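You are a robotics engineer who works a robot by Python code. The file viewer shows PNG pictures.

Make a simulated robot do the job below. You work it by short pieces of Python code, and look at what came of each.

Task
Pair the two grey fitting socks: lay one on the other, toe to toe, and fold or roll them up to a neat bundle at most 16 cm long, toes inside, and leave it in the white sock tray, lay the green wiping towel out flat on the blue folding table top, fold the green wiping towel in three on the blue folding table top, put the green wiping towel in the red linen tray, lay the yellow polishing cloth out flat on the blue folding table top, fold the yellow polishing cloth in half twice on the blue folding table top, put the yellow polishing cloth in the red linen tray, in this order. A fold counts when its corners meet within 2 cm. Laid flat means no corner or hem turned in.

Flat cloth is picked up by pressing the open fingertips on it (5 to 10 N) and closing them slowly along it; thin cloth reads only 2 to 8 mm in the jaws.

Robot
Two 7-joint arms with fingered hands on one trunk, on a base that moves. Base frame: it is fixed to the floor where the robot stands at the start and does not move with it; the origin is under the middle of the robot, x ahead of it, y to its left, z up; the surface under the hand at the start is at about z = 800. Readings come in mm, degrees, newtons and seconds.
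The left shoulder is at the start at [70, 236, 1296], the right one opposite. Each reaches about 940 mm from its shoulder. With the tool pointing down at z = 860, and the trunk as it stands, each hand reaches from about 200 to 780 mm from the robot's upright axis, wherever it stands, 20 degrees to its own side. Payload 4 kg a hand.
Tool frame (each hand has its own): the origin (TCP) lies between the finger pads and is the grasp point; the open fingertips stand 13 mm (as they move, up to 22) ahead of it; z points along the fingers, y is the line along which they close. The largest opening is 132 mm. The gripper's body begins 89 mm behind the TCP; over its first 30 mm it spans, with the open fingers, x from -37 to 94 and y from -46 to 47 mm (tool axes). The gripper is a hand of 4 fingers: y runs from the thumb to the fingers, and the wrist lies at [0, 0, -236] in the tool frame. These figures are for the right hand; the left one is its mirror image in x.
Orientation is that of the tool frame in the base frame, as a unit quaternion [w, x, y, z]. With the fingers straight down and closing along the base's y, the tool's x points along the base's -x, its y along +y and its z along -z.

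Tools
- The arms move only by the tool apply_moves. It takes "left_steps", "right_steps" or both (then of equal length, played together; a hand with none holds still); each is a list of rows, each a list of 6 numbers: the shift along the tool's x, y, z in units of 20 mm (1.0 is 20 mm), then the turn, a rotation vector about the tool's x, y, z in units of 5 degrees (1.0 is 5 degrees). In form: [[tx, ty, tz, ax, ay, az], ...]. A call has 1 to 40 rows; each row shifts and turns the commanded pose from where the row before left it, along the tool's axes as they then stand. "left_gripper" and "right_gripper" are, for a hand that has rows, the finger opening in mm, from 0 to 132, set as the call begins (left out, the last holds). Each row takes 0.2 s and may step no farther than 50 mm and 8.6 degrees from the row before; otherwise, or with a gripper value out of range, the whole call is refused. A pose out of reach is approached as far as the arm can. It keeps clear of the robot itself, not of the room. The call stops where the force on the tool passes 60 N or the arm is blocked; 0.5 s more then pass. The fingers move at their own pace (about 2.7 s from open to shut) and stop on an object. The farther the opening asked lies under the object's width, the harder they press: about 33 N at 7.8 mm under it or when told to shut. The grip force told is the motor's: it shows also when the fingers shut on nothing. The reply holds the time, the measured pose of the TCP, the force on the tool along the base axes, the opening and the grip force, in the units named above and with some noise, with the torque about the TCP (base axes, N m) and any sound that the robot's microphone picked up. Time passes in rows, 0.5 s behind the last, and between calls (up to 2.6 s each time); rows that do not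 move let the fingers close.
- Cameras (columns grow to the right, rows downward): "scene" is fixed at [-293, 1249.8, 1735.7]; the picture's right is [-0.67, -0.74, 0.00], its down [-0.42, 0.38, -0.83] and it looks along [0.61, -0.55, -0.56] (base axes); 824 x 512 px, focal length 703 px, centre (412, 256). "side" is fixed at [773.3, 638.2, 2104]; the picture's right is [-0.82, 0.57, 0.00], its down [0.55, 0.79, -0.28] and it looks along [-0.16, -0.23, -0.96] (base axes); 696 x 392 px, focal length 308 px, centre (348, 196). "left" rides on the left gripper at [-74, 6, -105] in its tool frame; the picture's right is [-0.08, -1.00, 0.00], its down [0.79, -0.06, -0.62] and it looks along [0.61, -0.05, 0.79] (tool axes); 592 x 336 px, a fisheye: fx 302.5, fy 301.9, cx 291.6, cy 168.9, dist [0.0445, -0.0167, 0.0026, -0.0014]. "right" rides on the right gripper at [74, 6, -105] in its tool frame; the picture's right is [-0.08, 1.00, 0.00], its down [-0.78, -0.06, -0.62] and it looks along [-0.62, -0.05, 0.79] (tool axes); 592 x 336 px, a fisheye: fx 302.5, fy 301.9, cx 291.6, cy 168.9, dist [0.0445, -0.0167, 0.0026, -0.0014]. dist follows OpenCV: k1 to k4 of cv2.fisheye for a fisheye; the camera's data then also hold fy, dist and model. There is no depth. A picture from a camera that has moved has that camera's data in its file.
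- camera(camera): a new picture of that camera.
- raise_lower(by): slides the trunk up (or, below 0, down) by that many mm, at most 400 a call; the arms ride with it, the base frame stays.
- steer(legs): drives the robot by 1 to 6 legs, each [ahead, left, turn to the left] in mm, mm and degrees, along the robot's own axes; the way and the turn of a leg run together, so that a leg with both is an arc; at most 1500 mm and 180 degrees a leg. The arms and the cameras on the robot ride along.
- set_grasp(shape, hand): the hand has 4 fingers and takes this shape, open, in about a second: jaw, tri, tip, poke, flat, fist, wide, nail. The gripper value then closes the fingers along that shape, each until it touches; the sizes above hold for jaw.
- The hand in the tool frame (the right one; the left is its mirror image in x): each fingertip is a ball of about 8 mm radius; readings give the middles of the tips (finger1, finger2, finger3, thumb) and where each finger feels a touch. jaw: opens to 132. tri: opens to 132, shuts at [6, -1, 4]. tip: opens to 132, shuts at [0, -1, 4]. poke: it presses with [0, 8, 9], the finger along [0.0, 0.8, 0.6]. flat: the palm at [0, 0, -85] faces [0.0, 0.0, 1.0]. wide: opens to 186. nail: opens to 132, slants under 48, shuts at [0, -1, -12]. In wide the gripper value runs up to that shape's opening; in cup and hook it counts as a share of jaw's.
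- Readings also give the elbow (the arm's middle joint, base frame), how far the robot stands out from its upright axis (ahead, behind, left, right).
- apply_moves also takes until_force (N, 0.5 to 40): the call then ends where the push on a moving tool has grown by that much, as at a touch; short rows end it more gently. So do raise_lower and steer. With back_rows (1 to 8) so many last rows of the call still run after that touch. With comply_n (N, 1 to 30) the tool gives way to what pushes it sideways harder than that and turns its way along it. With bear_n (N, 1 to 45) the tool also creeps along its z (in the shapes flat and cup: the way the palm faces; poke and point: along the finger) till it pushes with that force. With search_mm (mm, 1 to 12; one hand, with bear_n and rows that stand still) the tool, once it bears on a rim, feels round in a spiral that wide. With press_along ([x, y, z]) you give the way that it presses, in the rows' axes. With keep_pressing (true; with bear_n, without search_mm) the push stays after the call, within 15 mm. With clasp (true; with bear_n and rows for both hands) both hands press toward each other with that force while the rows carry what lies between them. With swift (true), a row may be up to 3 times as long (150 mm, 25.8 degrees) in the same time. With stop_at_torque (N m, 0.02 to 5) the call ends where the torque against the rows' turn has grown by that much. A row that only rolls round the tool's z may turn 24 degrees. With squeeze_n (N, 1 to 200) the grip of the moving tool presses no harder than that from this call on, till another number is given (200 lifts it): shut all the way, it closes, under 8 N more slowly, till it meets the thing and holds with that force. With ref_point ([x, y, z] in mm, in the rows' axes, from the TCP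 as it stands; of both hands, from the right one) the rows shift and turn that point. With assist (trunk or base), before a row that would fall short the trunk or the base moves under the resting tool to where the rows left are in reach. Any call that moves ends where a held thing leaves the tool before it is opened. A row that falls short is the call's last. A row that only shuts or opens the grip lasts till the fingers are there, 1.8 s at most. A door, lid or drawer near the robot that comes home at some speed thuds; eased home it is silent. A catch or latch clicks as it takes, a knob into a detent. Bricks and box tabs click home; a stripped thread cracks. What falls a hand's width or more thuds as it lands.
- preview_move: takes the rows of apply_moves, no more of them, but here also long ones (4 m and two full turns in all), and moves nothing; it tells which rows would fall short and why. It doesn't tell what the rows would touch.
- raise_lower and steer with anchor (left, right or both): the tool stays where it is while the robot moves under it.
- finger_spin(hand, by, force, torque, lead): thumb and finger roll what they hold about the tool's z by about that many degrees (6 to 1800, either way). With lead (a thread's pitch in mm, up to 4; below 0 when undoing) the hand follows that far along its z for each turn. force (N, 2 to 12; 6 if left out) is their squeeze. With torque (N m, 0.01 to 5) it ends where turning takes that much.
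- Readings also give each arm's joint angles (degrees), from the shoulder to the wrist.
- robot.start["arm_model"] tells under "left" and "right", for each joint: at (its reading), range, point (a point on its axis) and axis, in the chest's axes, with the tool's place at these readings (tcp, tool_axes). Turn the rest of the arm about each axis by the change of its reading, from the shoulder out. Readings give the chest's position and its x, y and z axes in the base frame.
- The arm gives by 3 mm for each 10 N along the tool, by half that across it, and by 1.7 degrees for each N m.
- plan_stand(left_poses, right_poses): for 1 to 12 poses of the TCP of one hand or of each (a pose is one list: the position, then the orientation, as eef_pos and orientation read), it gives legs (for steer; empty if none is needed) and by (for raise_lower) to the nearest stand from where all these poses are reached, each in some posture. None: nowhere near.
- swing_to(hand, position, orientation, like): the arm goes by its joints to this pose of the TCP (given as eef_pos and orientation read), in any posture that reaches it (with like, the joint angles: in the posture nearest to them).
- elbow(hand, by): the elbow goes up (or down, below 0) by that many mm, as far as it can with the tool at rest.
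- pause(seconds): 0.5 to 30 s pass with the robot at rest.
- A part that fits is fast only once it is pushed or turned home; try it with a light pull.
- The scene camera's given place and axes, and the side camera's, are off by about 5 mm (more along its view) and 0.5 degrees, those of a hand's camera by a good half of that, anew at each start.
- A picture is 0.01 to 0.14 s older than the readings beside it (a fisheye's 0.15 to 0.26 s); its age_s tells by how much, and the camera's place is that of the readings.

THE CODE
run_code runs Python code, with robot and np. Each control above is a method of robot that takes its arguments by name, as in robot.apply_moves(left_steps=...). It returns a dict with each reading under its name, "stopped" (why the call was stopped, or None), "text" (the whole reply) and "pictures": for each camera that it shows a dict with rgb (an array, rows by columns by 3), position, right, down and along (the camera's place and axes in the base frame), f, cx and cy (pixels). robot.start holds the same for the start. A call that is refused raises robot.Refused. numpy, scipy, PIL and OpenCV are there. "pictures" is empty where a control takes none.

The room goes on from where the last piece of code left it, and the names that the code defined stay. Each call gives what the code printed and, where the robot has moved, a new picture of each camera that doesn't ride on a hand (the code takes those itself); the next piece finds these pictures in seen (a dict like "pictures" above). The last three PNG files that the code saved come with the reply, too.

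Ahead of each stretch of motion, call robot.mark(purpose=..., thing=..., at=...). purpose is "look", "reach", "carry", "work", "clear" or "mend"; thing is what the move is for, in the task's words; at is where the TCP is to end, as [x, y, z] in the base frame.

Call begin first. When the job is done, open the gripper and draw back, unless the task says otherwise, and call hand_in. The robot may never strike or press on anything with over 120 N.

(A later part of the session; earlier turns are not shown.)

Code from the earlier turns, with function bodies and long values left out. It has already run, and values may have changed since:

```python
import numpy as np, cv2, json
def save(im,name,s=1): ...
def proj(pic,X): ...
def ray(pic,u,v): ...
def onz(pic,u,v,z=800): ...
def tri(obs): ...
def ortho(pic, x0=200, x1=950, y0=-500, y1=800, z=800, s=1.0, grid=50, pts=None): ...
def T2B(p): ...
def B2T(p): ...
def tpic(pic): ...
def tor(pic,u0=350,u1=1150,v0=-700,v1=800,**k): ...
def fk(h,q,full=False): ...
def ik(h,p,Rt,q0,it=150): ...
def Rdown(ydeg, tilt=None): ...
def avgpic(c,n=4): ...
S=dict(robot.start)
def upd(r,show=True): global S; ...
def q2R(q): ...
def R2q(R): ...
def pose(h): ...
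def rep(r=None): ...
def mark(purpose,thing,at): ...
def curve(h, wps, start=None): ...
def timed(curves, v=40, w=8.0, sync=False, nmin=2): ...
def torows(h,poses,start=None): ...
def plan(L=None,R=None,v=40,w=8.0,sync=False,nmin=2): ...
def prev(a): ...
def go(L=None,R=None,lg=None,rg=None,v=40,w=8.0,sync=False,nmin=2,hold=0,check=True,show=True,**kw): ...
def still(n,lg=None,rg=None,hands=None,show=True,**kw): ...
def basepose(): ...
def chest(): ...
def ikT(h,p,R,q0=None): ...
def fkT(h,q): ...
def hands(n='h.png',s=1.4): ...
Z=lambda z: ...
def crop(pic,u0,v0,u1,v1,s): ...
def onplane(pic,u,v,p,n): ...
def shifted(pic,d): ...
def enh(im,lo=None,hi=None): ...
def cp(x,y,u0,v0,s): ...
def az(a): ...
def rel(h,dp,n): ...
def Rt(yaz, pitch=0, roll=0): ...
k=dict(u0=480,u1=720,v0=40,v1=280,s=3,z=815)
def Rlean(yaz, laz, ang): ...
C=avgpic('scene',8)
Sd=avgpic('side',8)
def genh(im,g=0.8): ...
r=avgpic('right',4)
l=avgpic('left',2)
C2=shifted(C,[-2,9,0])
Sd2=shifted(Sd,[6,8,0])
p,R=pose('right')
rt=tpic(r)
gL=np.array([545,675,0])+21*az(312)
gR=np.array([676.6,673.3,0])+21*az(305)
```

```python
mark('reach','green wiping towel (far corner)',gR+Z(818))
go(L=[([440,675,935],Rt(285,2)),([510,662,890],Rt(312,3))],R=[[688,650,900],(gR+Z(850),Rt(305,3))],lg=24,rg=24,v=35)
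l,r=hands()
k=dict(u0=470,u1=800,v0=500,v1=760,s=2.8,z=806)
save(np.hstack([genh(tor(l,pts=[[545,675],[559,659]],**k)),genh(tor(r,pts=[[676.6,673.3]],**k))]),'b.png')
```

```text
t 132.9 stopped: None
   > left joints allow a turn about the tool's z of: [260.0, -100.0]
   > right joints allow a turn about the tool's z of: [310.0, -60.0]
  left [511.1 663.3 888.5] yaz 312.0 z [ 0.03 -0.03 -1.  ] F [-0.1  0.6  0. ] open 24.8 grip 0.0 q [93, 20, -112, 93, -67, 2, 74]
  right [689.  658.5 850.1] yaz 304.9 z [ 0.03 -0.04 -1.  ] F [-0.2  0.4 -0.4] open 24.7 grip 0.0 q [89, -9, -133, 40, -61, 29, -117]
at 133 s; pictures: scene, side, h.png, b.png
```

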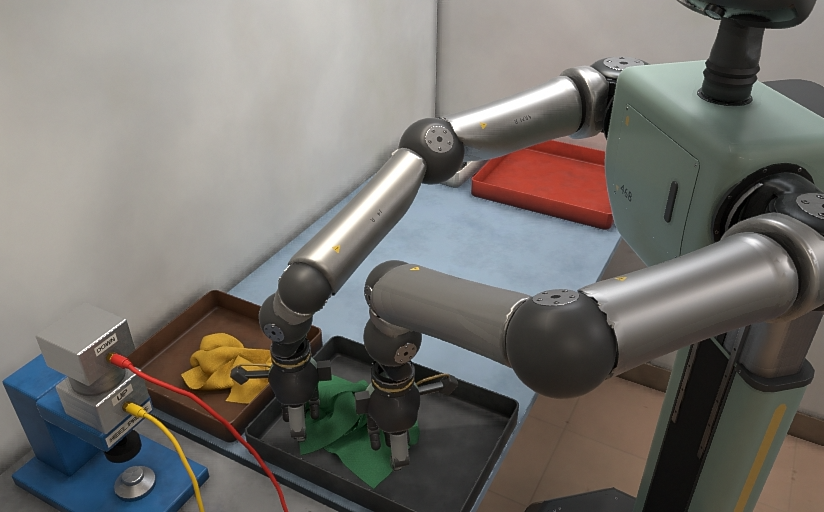

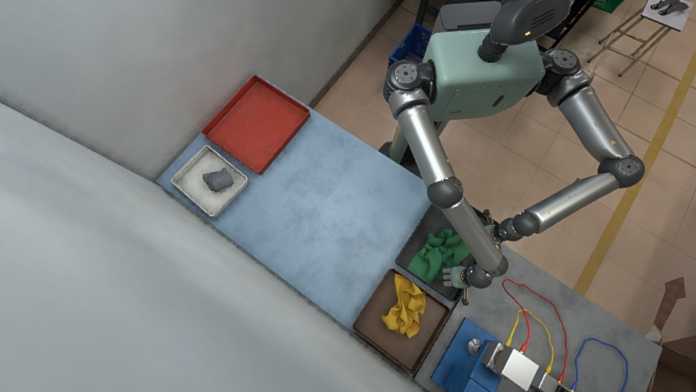

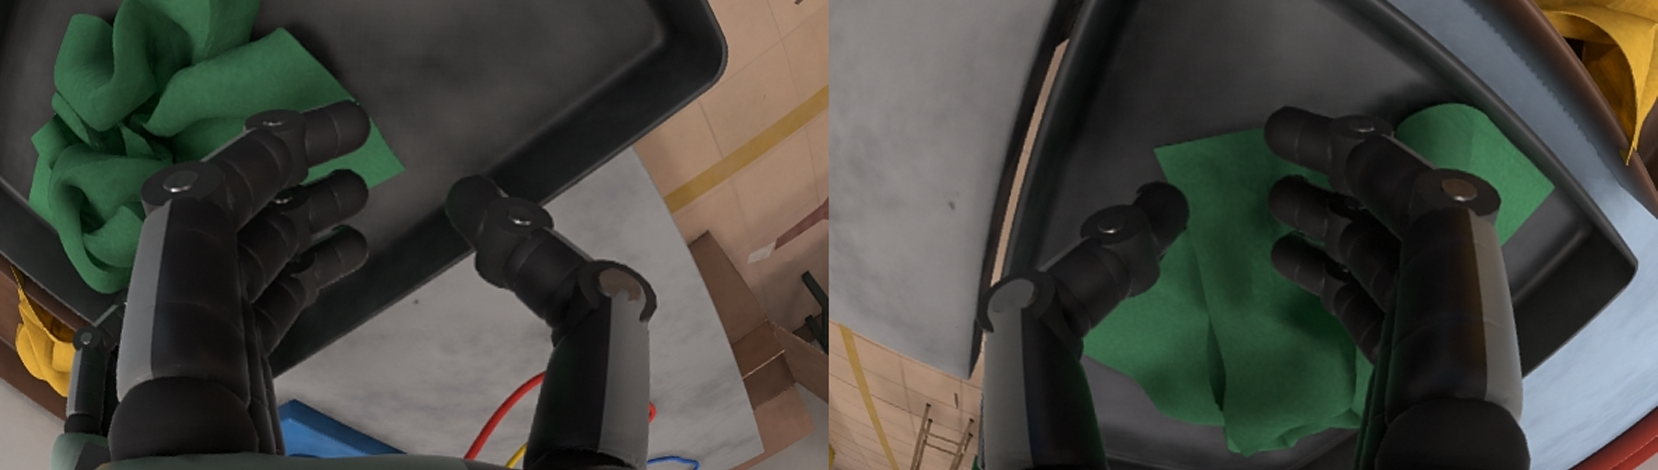

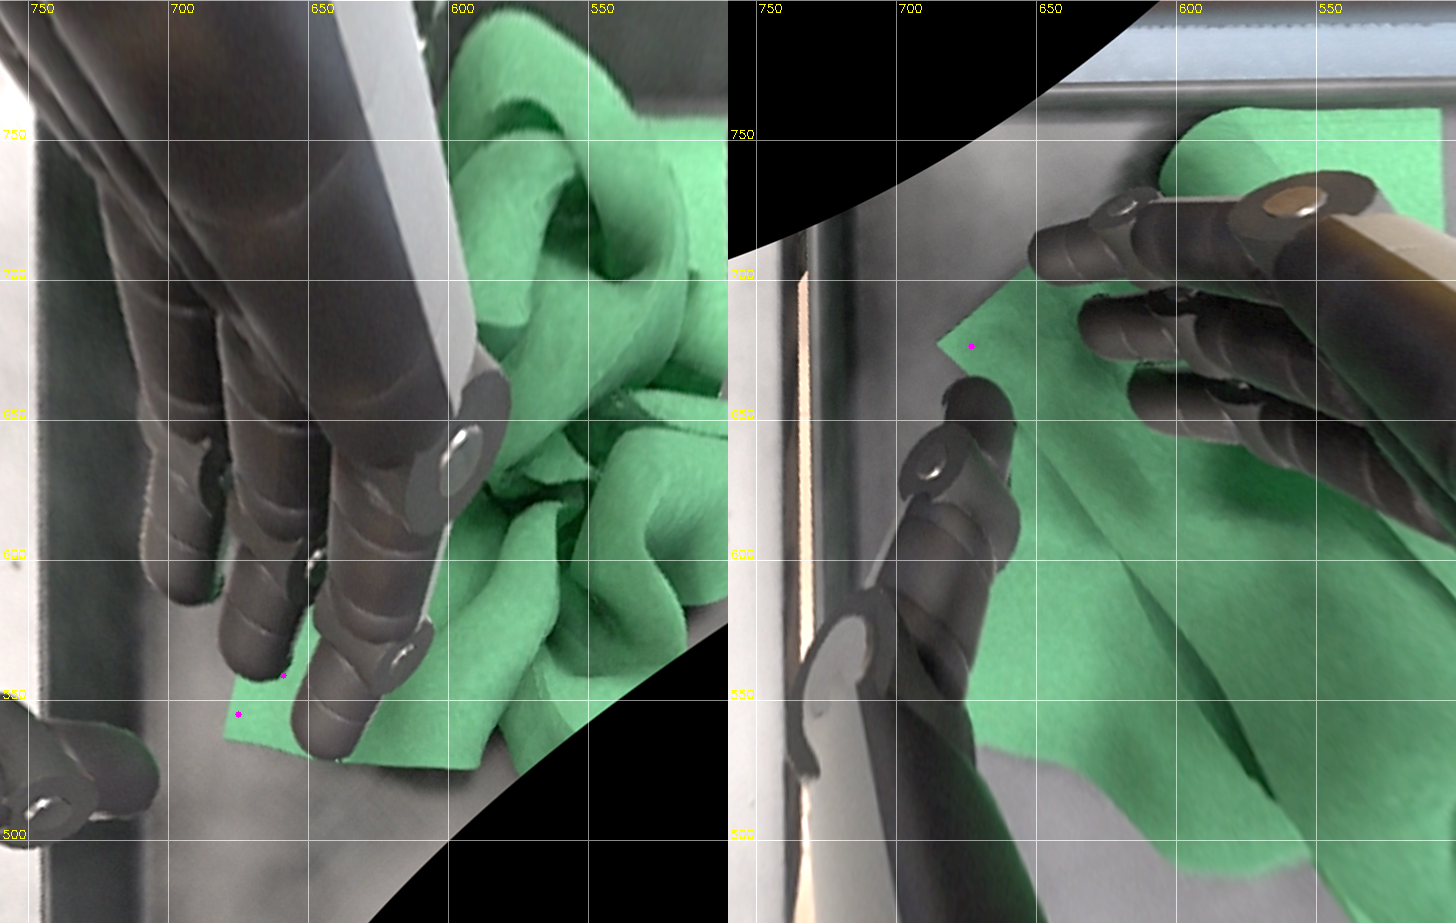

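```python
def tipsov(h,pic,s=6,box=(190,60,400,230),rad=8):
    im=genh(crop(pic,*box,s),0.6);p,R=pose(h);pt=tpic(pic)
    for t in S[h+'_fingertips']:
        X=p+R@np.array(t);d=X-pt['position'];d/=np.linalg.norm(d);a=np.cross(d,[0,1,0]);a/=np.linalg.norm(a);b=np.cross(d,a)
        c=np.array([X+rad*(np.cos(w)*a+np.sin(w)*b) for w in np.linspace(0,6.283,40)])
        uv=(proj(pt,c)-np.array(box[:2])+.5)*s-.5
        cv2.polylines(im,[uv.astype(np.int32)],True,(255,0,0),1)
    return im
l=avgpic('left',4);r=avgpic('right',4)
print(S['left_fingertips'],S['right_fingertips'])
save(tipsov('left',l),'a.png');save(tipsov('right',r),'b.png')
```

```text
[[-23.4, 20.1, 4.5], [0.1, 19.9, 4.8], [23.8, 19.6, 4.8], [-1.1, -22.0, 2.5]] [[22.5, 19.6, 5.4], [-0.1, 20.4, 5.0], [-23.3, 20.4, 4.5], [0.3, -22.0, 3.9]]
at 133 s; pictures: a.png, b.png
```

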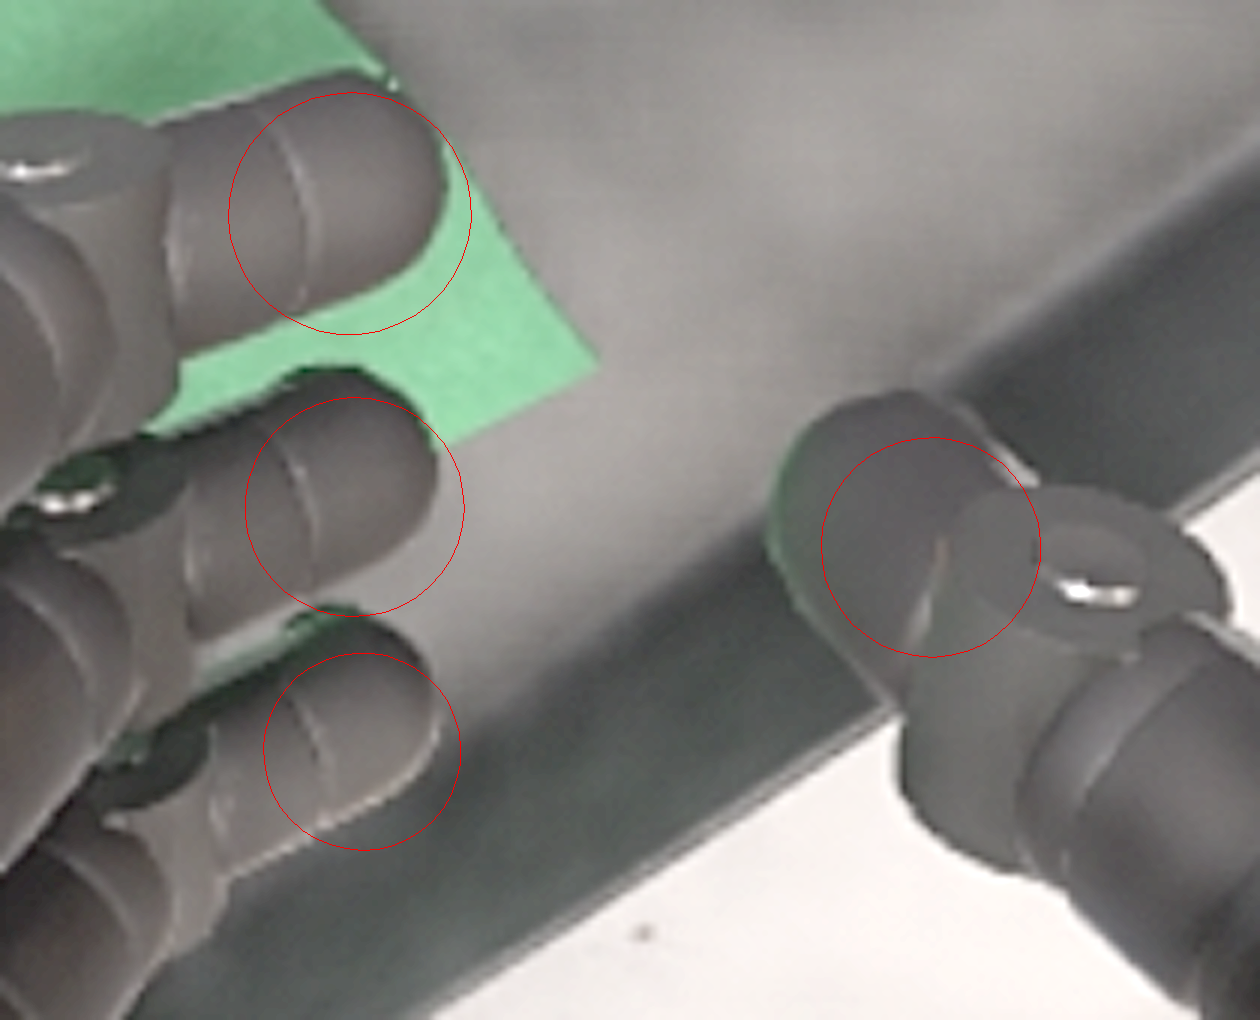

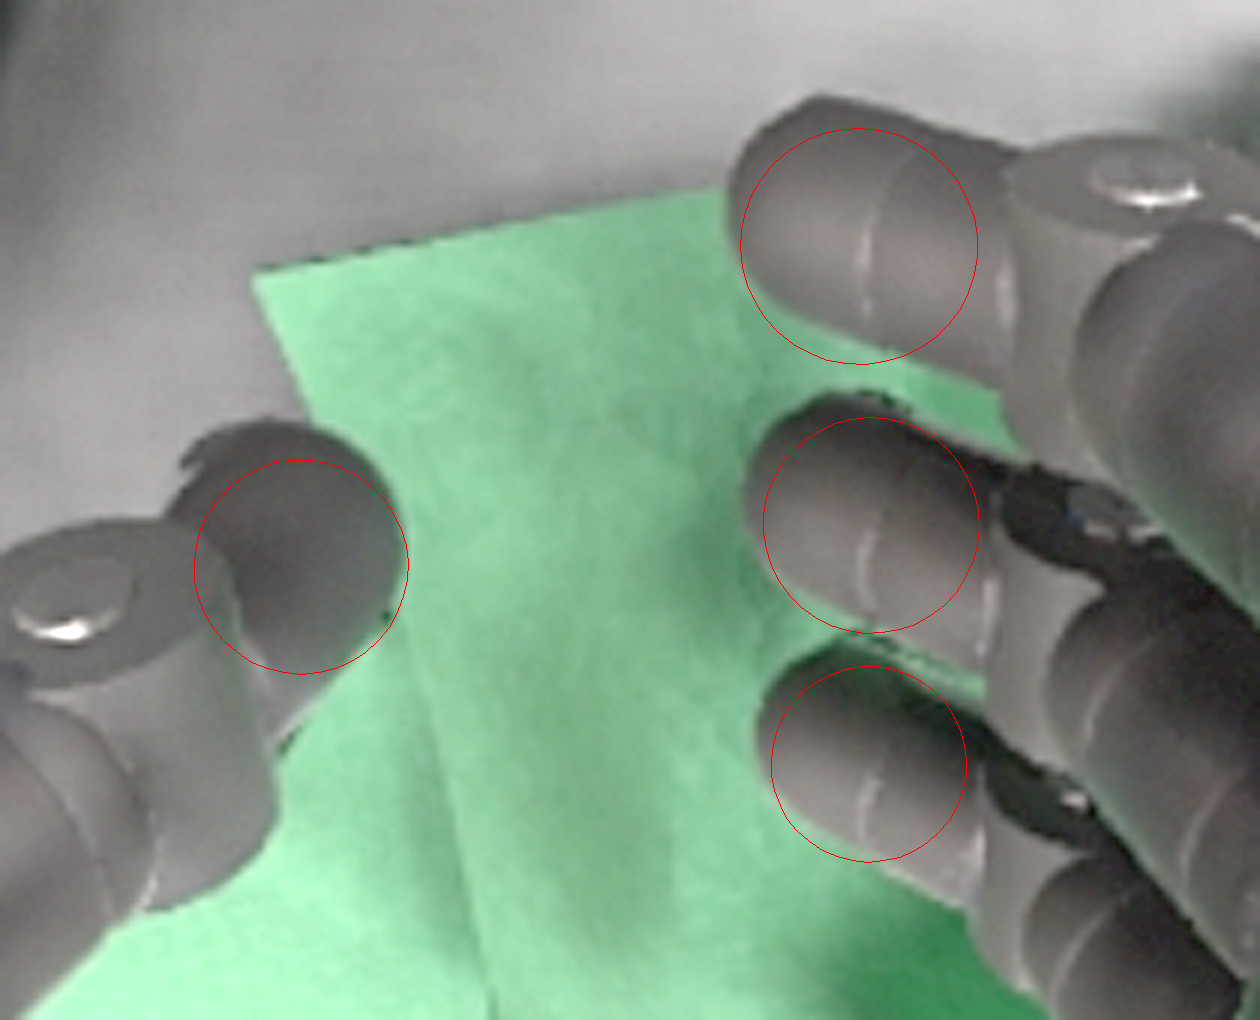

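```python
CORR={'left':(2.2,2.6),'right':(0.9,2.2)}
def cam(c,n=2):
    p=avgpic(c,n)
    if c in CORR: p['position']=p['position']+CORR[c][0]*p['right']+CORR[c][1]*p['down']
    elif c=='scene': p=shifted(p,[-2,9,0])
    else: p=shifted(p,[6,8,0])
    return p
def hands(n='h.png',s=1.4):
    l=cam('left',1);r=cam('right',1)
    save(genh(np.hstack([l['rgb'],r['rgb']]),0.8),n,s);return l,r
def press(L=None,R=None,F=7,v=10):
    r=go(L=None if L is None else [L],R=None if R is None else [R],v=v,show=False)
    hs=[h for h,x in [('left',L),('right',R)] if x is not None]
    for i in range(3):
        r=still(3,hands=hs,bear_n=F,show=False)
        if all(S[h+'_contact_force'][2]>F*0.6 for h in hs): break
    rep(r)
    for h in hs: print(h,'torque in tool axes',np.round(q2R(S[h+'_orientation']).T@np.array(S[h+'_ft_torque']),2))
gR=np.array([686.5,654,0])
press(R=gR+Z(820))
l0,r0=hands('h0.png')
still(5,rg=0,bear_n=7,squeeze_n=12)
l,r=hands()
```

```text
t 135.8 stopped: None
   > left_mean force: [-0.05, 0.02, -0.12]
   > right_mean force: [-0.94, 0.38, 4.53]
   > right_touch: [-, -, -, [-2.2, -24.2, 14.4]]
   > right joints allow a turn about the tool's z of: [310.0, -60.0]
  left [510.6 663.5 888.8] yaz 311.9 z [ 0.03 -0.03 -1.  ] F [ 0.2 -0.8  0.4] open 24.8 grip 0.2 q [93, 20, -112, 93, -67, 2, 74]
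  right [687.1 652.1 818.9] yaz 304.9 z [ 0.03 -0.04 -1.  ] F [-1.7  1.6  5. ] open 24.3 grip 0.1 q [86, -9, -134, 38, -58, 28, -117]
right torque in tool axes [ 0.12 -0.05 -0.  ]
t 137.3 stopped: None
   > left_mean force: [-0.27, 0.01, -0.13]
   > right_mean force: [-0.21, 0.17, 7.12]
   > right_touch: [-, -, -, [-3.2, -14.6, 15.8]]
   > right joints allow a turn about the tool's z of: [310.0, -60.0]
  left [510.6 663.4 888.8] yaz 311.9 z [ 0.03 -0.03 -1.  ] F [ 1.4  0.1 -0.8] open 24.8 grip 0.1 q [93, 20, -112, 93, -67, 2, 74]
  right [689.1 652.8 820.6] yaz 304.9 z [ 0.03 -0.04 -1.  ] F [ 0.5 -0.2  7.2] open 0.0 grip 0.0 q [86, -10, -135, 38, -59, 28, -117]
at 138 s; pictures: scene, side, h0.png, h.png
```

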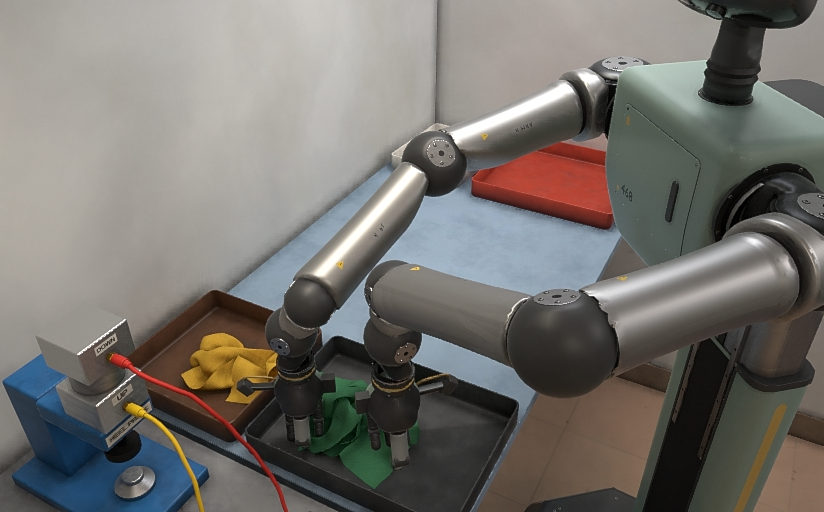

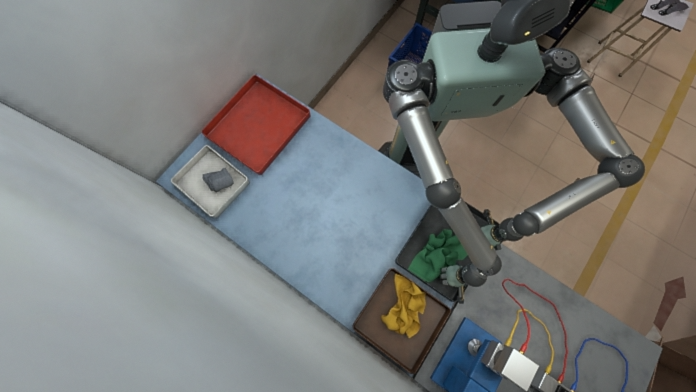

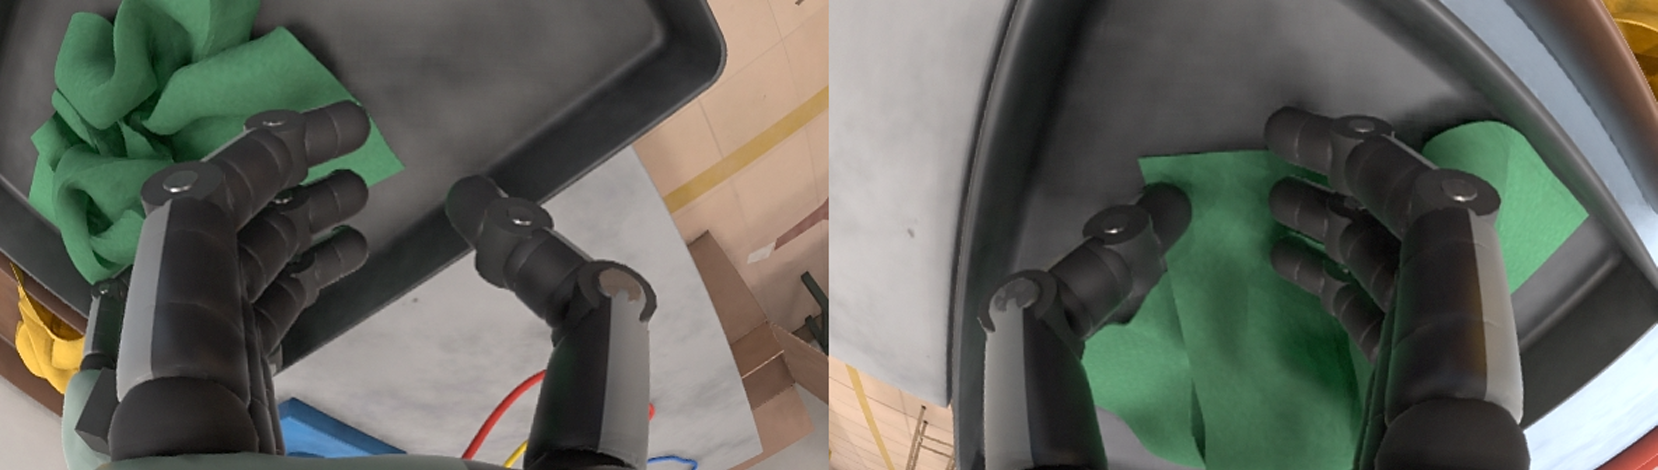

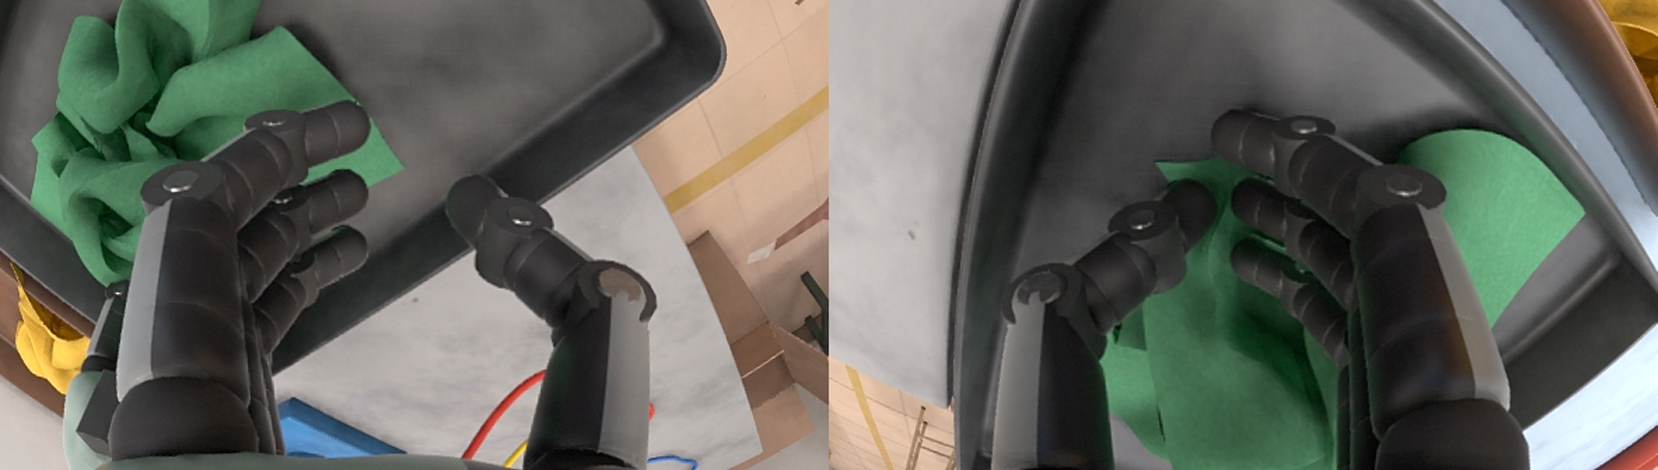

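```python
r0=upd(robot.pause(seconds=0.5));print(S['right_fingertips'])
r=cam('right',2);save(genh(crop(r,190,60,400,230,6),0.6),'a.png')
```

```text
t 139.0 stopped: None
   > left_mean force: [0.15, 0.28, 0.08]
   > right_mean force: [-0.62, 0.53, 6.11]
  left [510.7 663.5 888.7] yaz 311.9 z [ 0.03 -0.03 -1.  ] F [-0.5 -0.6 -0.6] open 24.8 grip 0.0 q [93, 20, -112, 93, -67, 2, 74]
  right [687.7 653.2 819.1] yaz 304.9 z [ 0.03 -0.04 -1.  ] F [-0.2  0.1  6.1] open 0.0 grip 12.2 q [85, -10, -135, 38, -59, 28, -117]
[[23.1, -2.7, 2.8], [-0.3, 9.9, 5.7], [-22.9, -1.5, 3.2], [0.5, -9.8, 2.9]]
at 139 s; pictures: scene, side, a.png
```

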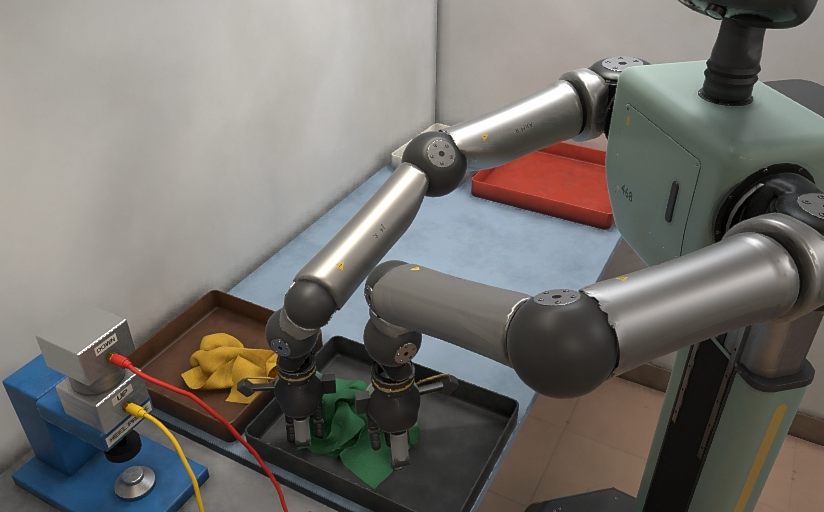

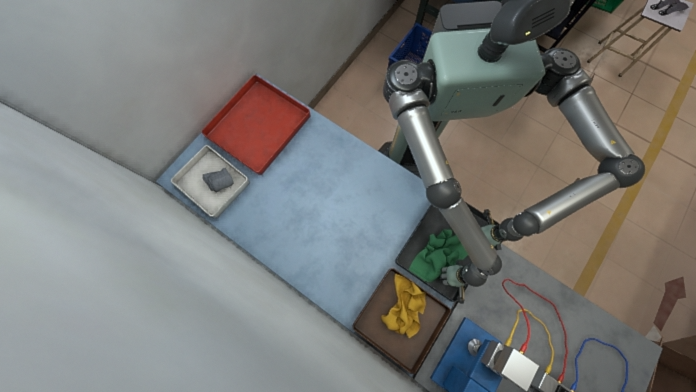

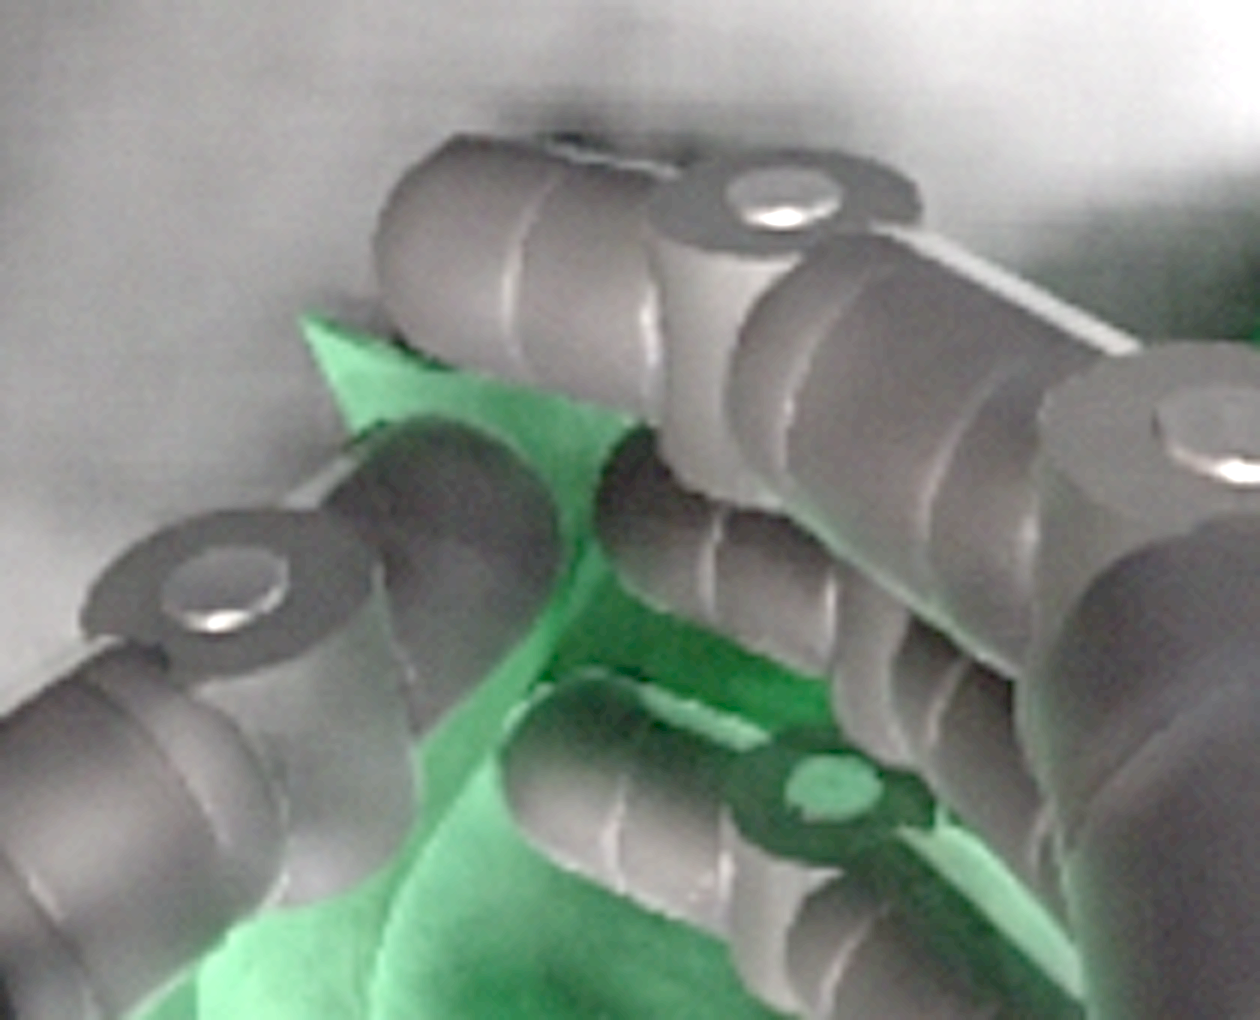

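```python
mark('carry','green wiping towel (far corner)',[712,625,880])
go(R=[[689,651,840],([712,625,880],Rt(280,0))],v=14)
l,r=hands()
C=cam('scene',2);save(genh(crop(C,250,330,450,500,5)),'a.png')
```

```text
t 140.9 stopped: None
   > right joints allow a turn about the tool's z of: [280.0, -90.0]
  left [511.2 663.4 888.6] yaz 311.9 z [ 0.03 -0.03 -1.  ] F [-0.5  0.3  0.5] open 24.8 grip 0.0 q [93, 20, -111, 94, -67, 2, 74]
  right [711.4 622.3 877.2] yaz 280.1 z [-0.01  0.   -1.  ] F [0.1 0.3 1.3] open 0.0 grip 12.0 q [91, 5, -118, 53, -67, 17, -98]
at 142 s; pictures: scene, side, h.png, a.png
```

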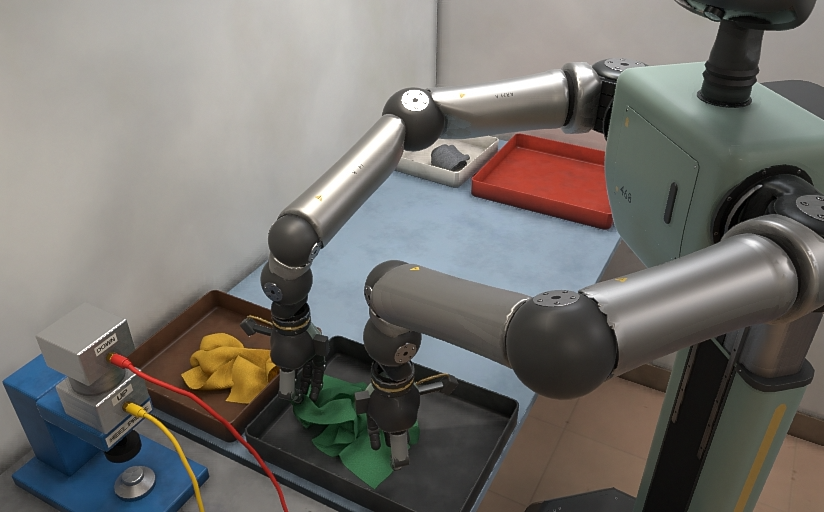

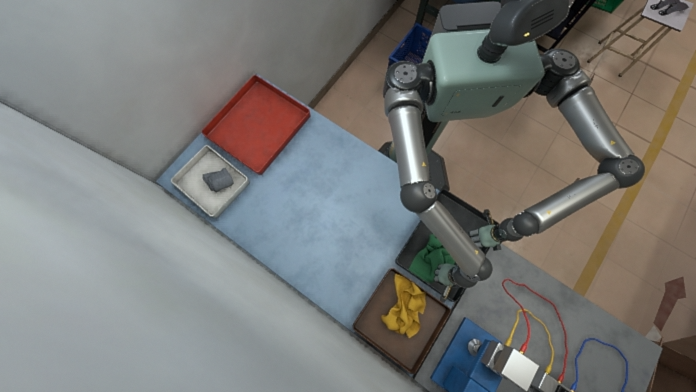

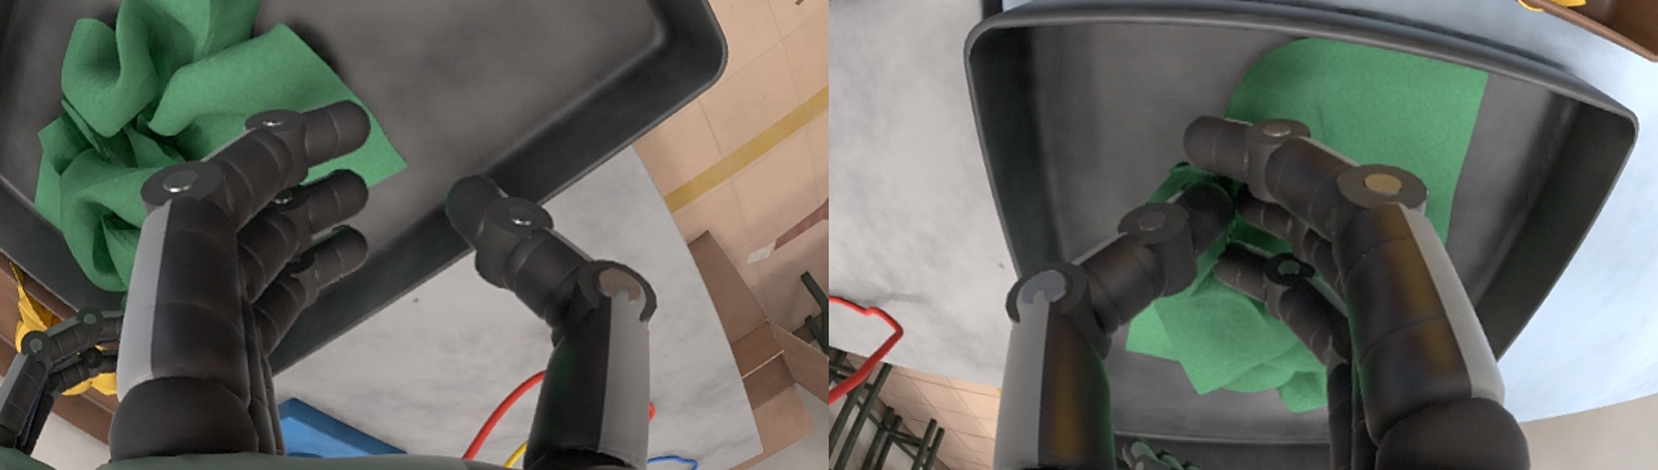

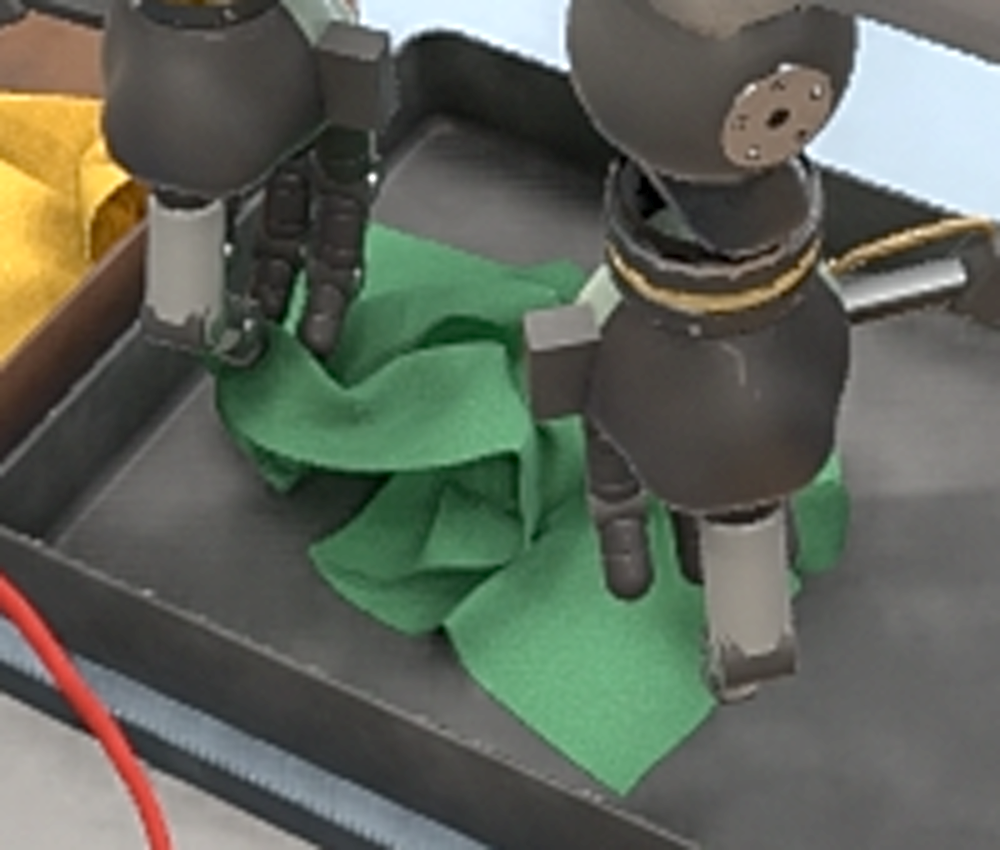

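```python
g3=onz(tpic(l),407/1.4,165/1.4,806);print(g3)
gL=g3*[1,1,0]+[8,-10.5,0]+21*az(312)
mark('reach','green wiping towel (near corner)',gL+Z(818))
go(L=[([540,660,865],Rt(312,1)),gL+Z(842)],v=20,show=False)
press(L=gL+Z(820))
l0,r0=hands('h0.png')
still(6,lg=0,bear_n=7,squeeze_n=12)
print(S['left_fingertips'])
l=cam('left',1);save(genh(crop(l,190,60,400,230,5),0.6),'a.png')
```

```text
[534.60638873 683.25411578 806.        ]
t 146.5 stopped: None
   > left_mean force: [-0.17, -0.33, 4.13]
   > left_touch: [-, -, -, [-0.5, -24.8, 14.4]]
   > right_mean force: [0.02, -0.01, -0.23]
   > left joints allow a turn about the tool's z of: [260.0, -120.0]
  left [557.4 657.6 818.5] yaz 311.8 z [ 0.02 -0.02 -1.  ] F [-1.3 -0.2  8.4] open 25.5 grip 0.0 q [86, 9, -114, 75, -63, 2, 68]
  right [711.  621.3 877.4] yaz 280.0 z [ 0.  0. -1.] F [-0.1 -0.2  1.1] open 0.0 grip 12.1 q [91, 5, -118, 54, -67, 17, -98]
left torque in tool axes [ 0.02 -0.04 -0.02]
t 149.1 stopped: None
   > left_mean force: [-0.49, -0.19, 7.71]
   > left_touch: [-, -, -, [-2.1, -9.6, 16.4]]
   > right_mean force: [0.06, -0.13, 0.0]
   > left joints allow a turn about the tool's z of: [260.0, -120.0]
  left [558.1 657.1 820.4] yaz 311.8 z [ 0.02 -0.02 -1.  ] F [-0.5  0.7  8.5] open 0.1 grip 11.4 q [86, 9, -114, 75, -63, 2, 68]
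  right [711.2 621.4 877.2] yaz 280.0 z [ 0.  0. -1.] F [ 0.4 -0.6 -1. ] open 0.0 grip 12.2 q [91, 5, -118, 54, -67, 17, -98]
[[-22.8, -0.6, 5.4], [0.1, 8.4, 7.0], [23.0, 2.9, 5.6], [-0.2, -8.2, 4.2]]
at 149 s; pictures: scene, side, h0.png, a.png
```

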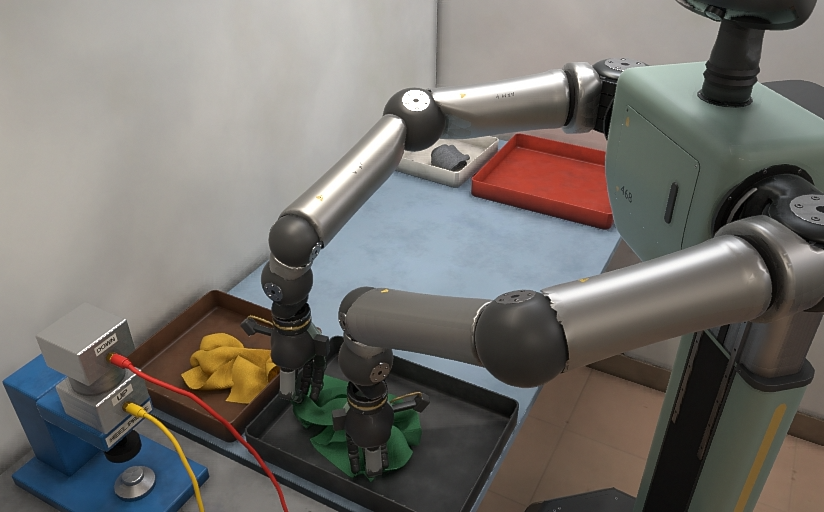

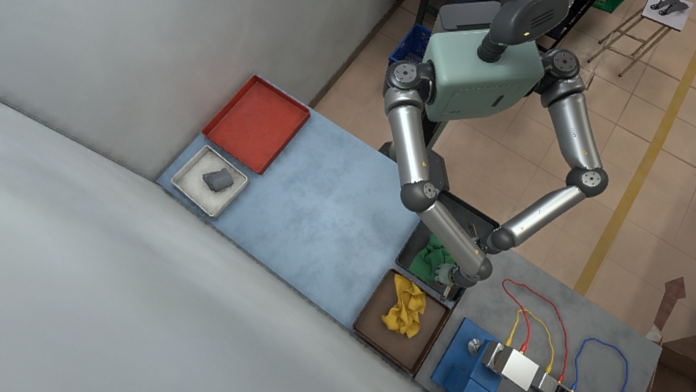

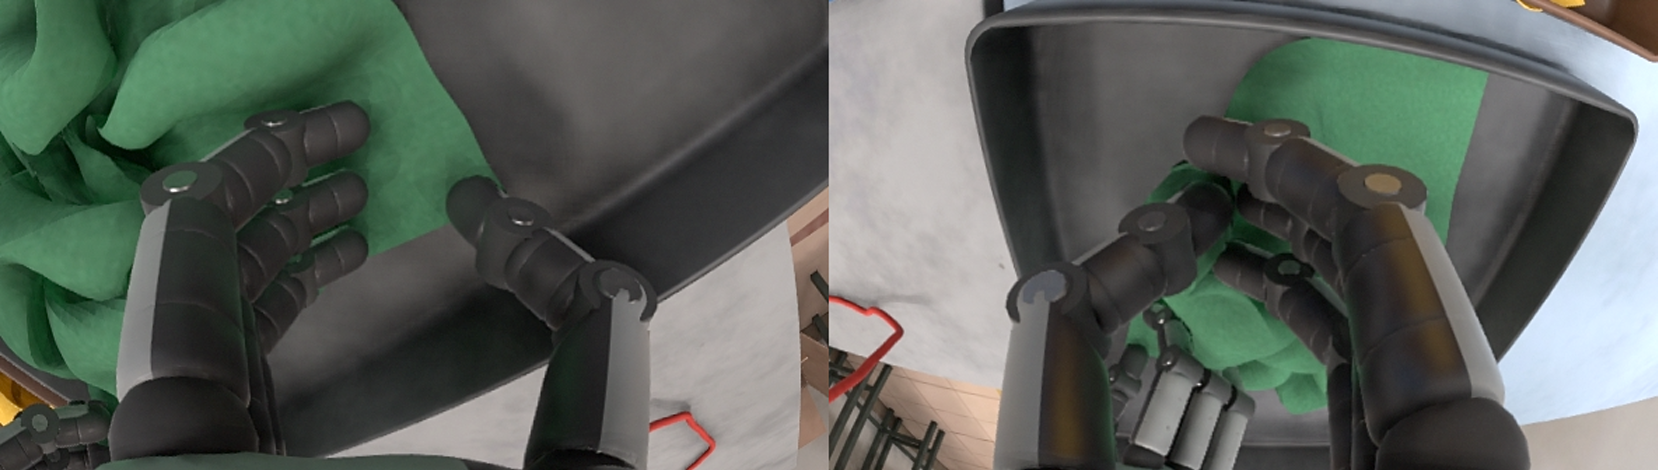

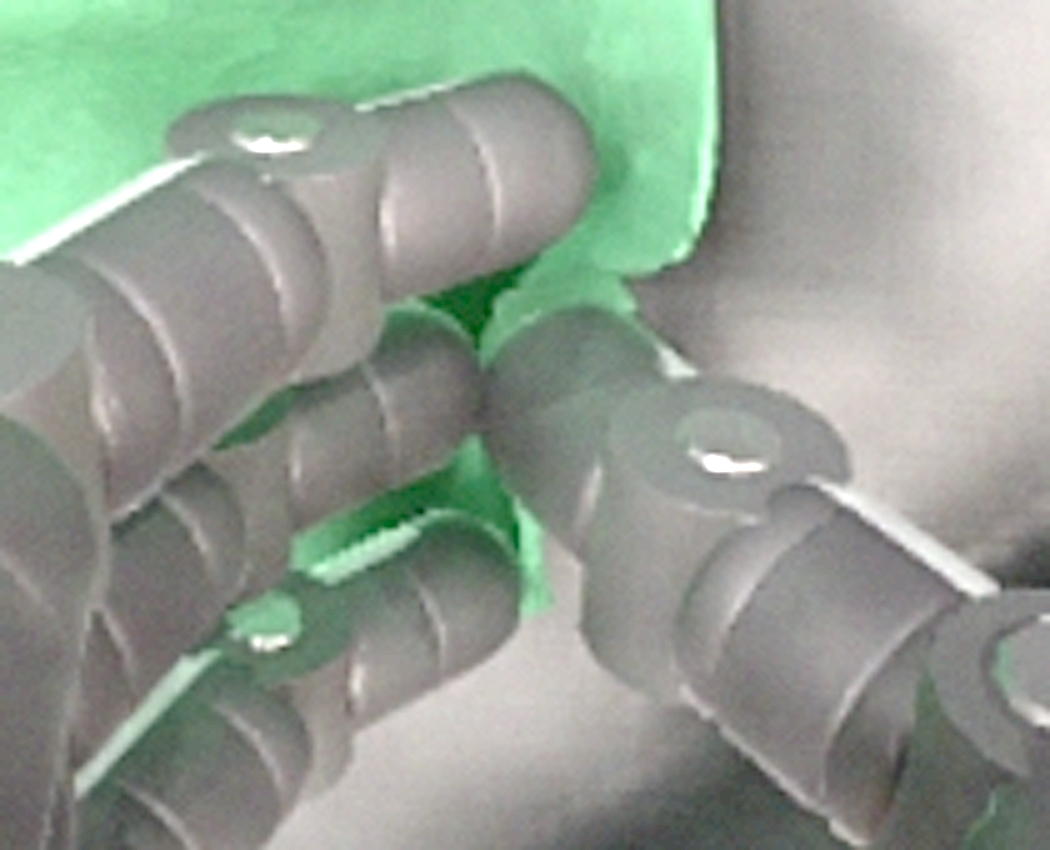

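```python
mark('carry','green wiping towel',[545,640,950])
go(L=[[558,655,850],([545,640,950],Rt(280,0))],R=[([715,590,950],Rt(255,0))],v=18)
l,r=hands()
C=cam('scene',2);save(genh(crop(C,250,300,470,500,4.5)),'a.png')
```

```text
t 149.8 stopped: stopped in row 1 (left hand): the force on the tool passed its limit at 92 N (the readings are from after the stop); the commanded pose is now the measured one
   > left joints allow a turn about the tool's z of: [260.0, -120.0]
   > right joints allow a turn about the tool's z of: [280.0, -90.0]
   > stops so far: 1, the hardest at 92 N
   > stopped in row 1 (left hand): the force on the tool passed its limit at 92 N (the readings are from after the stop); the commanded pose is now the measured one
  left [558.1 657.7 819.9] yaz 311.8 z [ 0.01 -0.02 -1.  ] F [ 0.6 -0.9  3.1] open 0.1 grip 12.5 q [86, 9, -114, 75, -64, 3, 68]
  right [713.  624.1 876.4] yaz 280.1 z [-0.  0. -1.] F [-1.   0.5 -0.6] open 0.0 grip 11.8 q [91, 5, -118, 53, -67, 17, -98]
at 150 s; hardest force stop 92 N; pictures: scene, side, h.png, a.png
```

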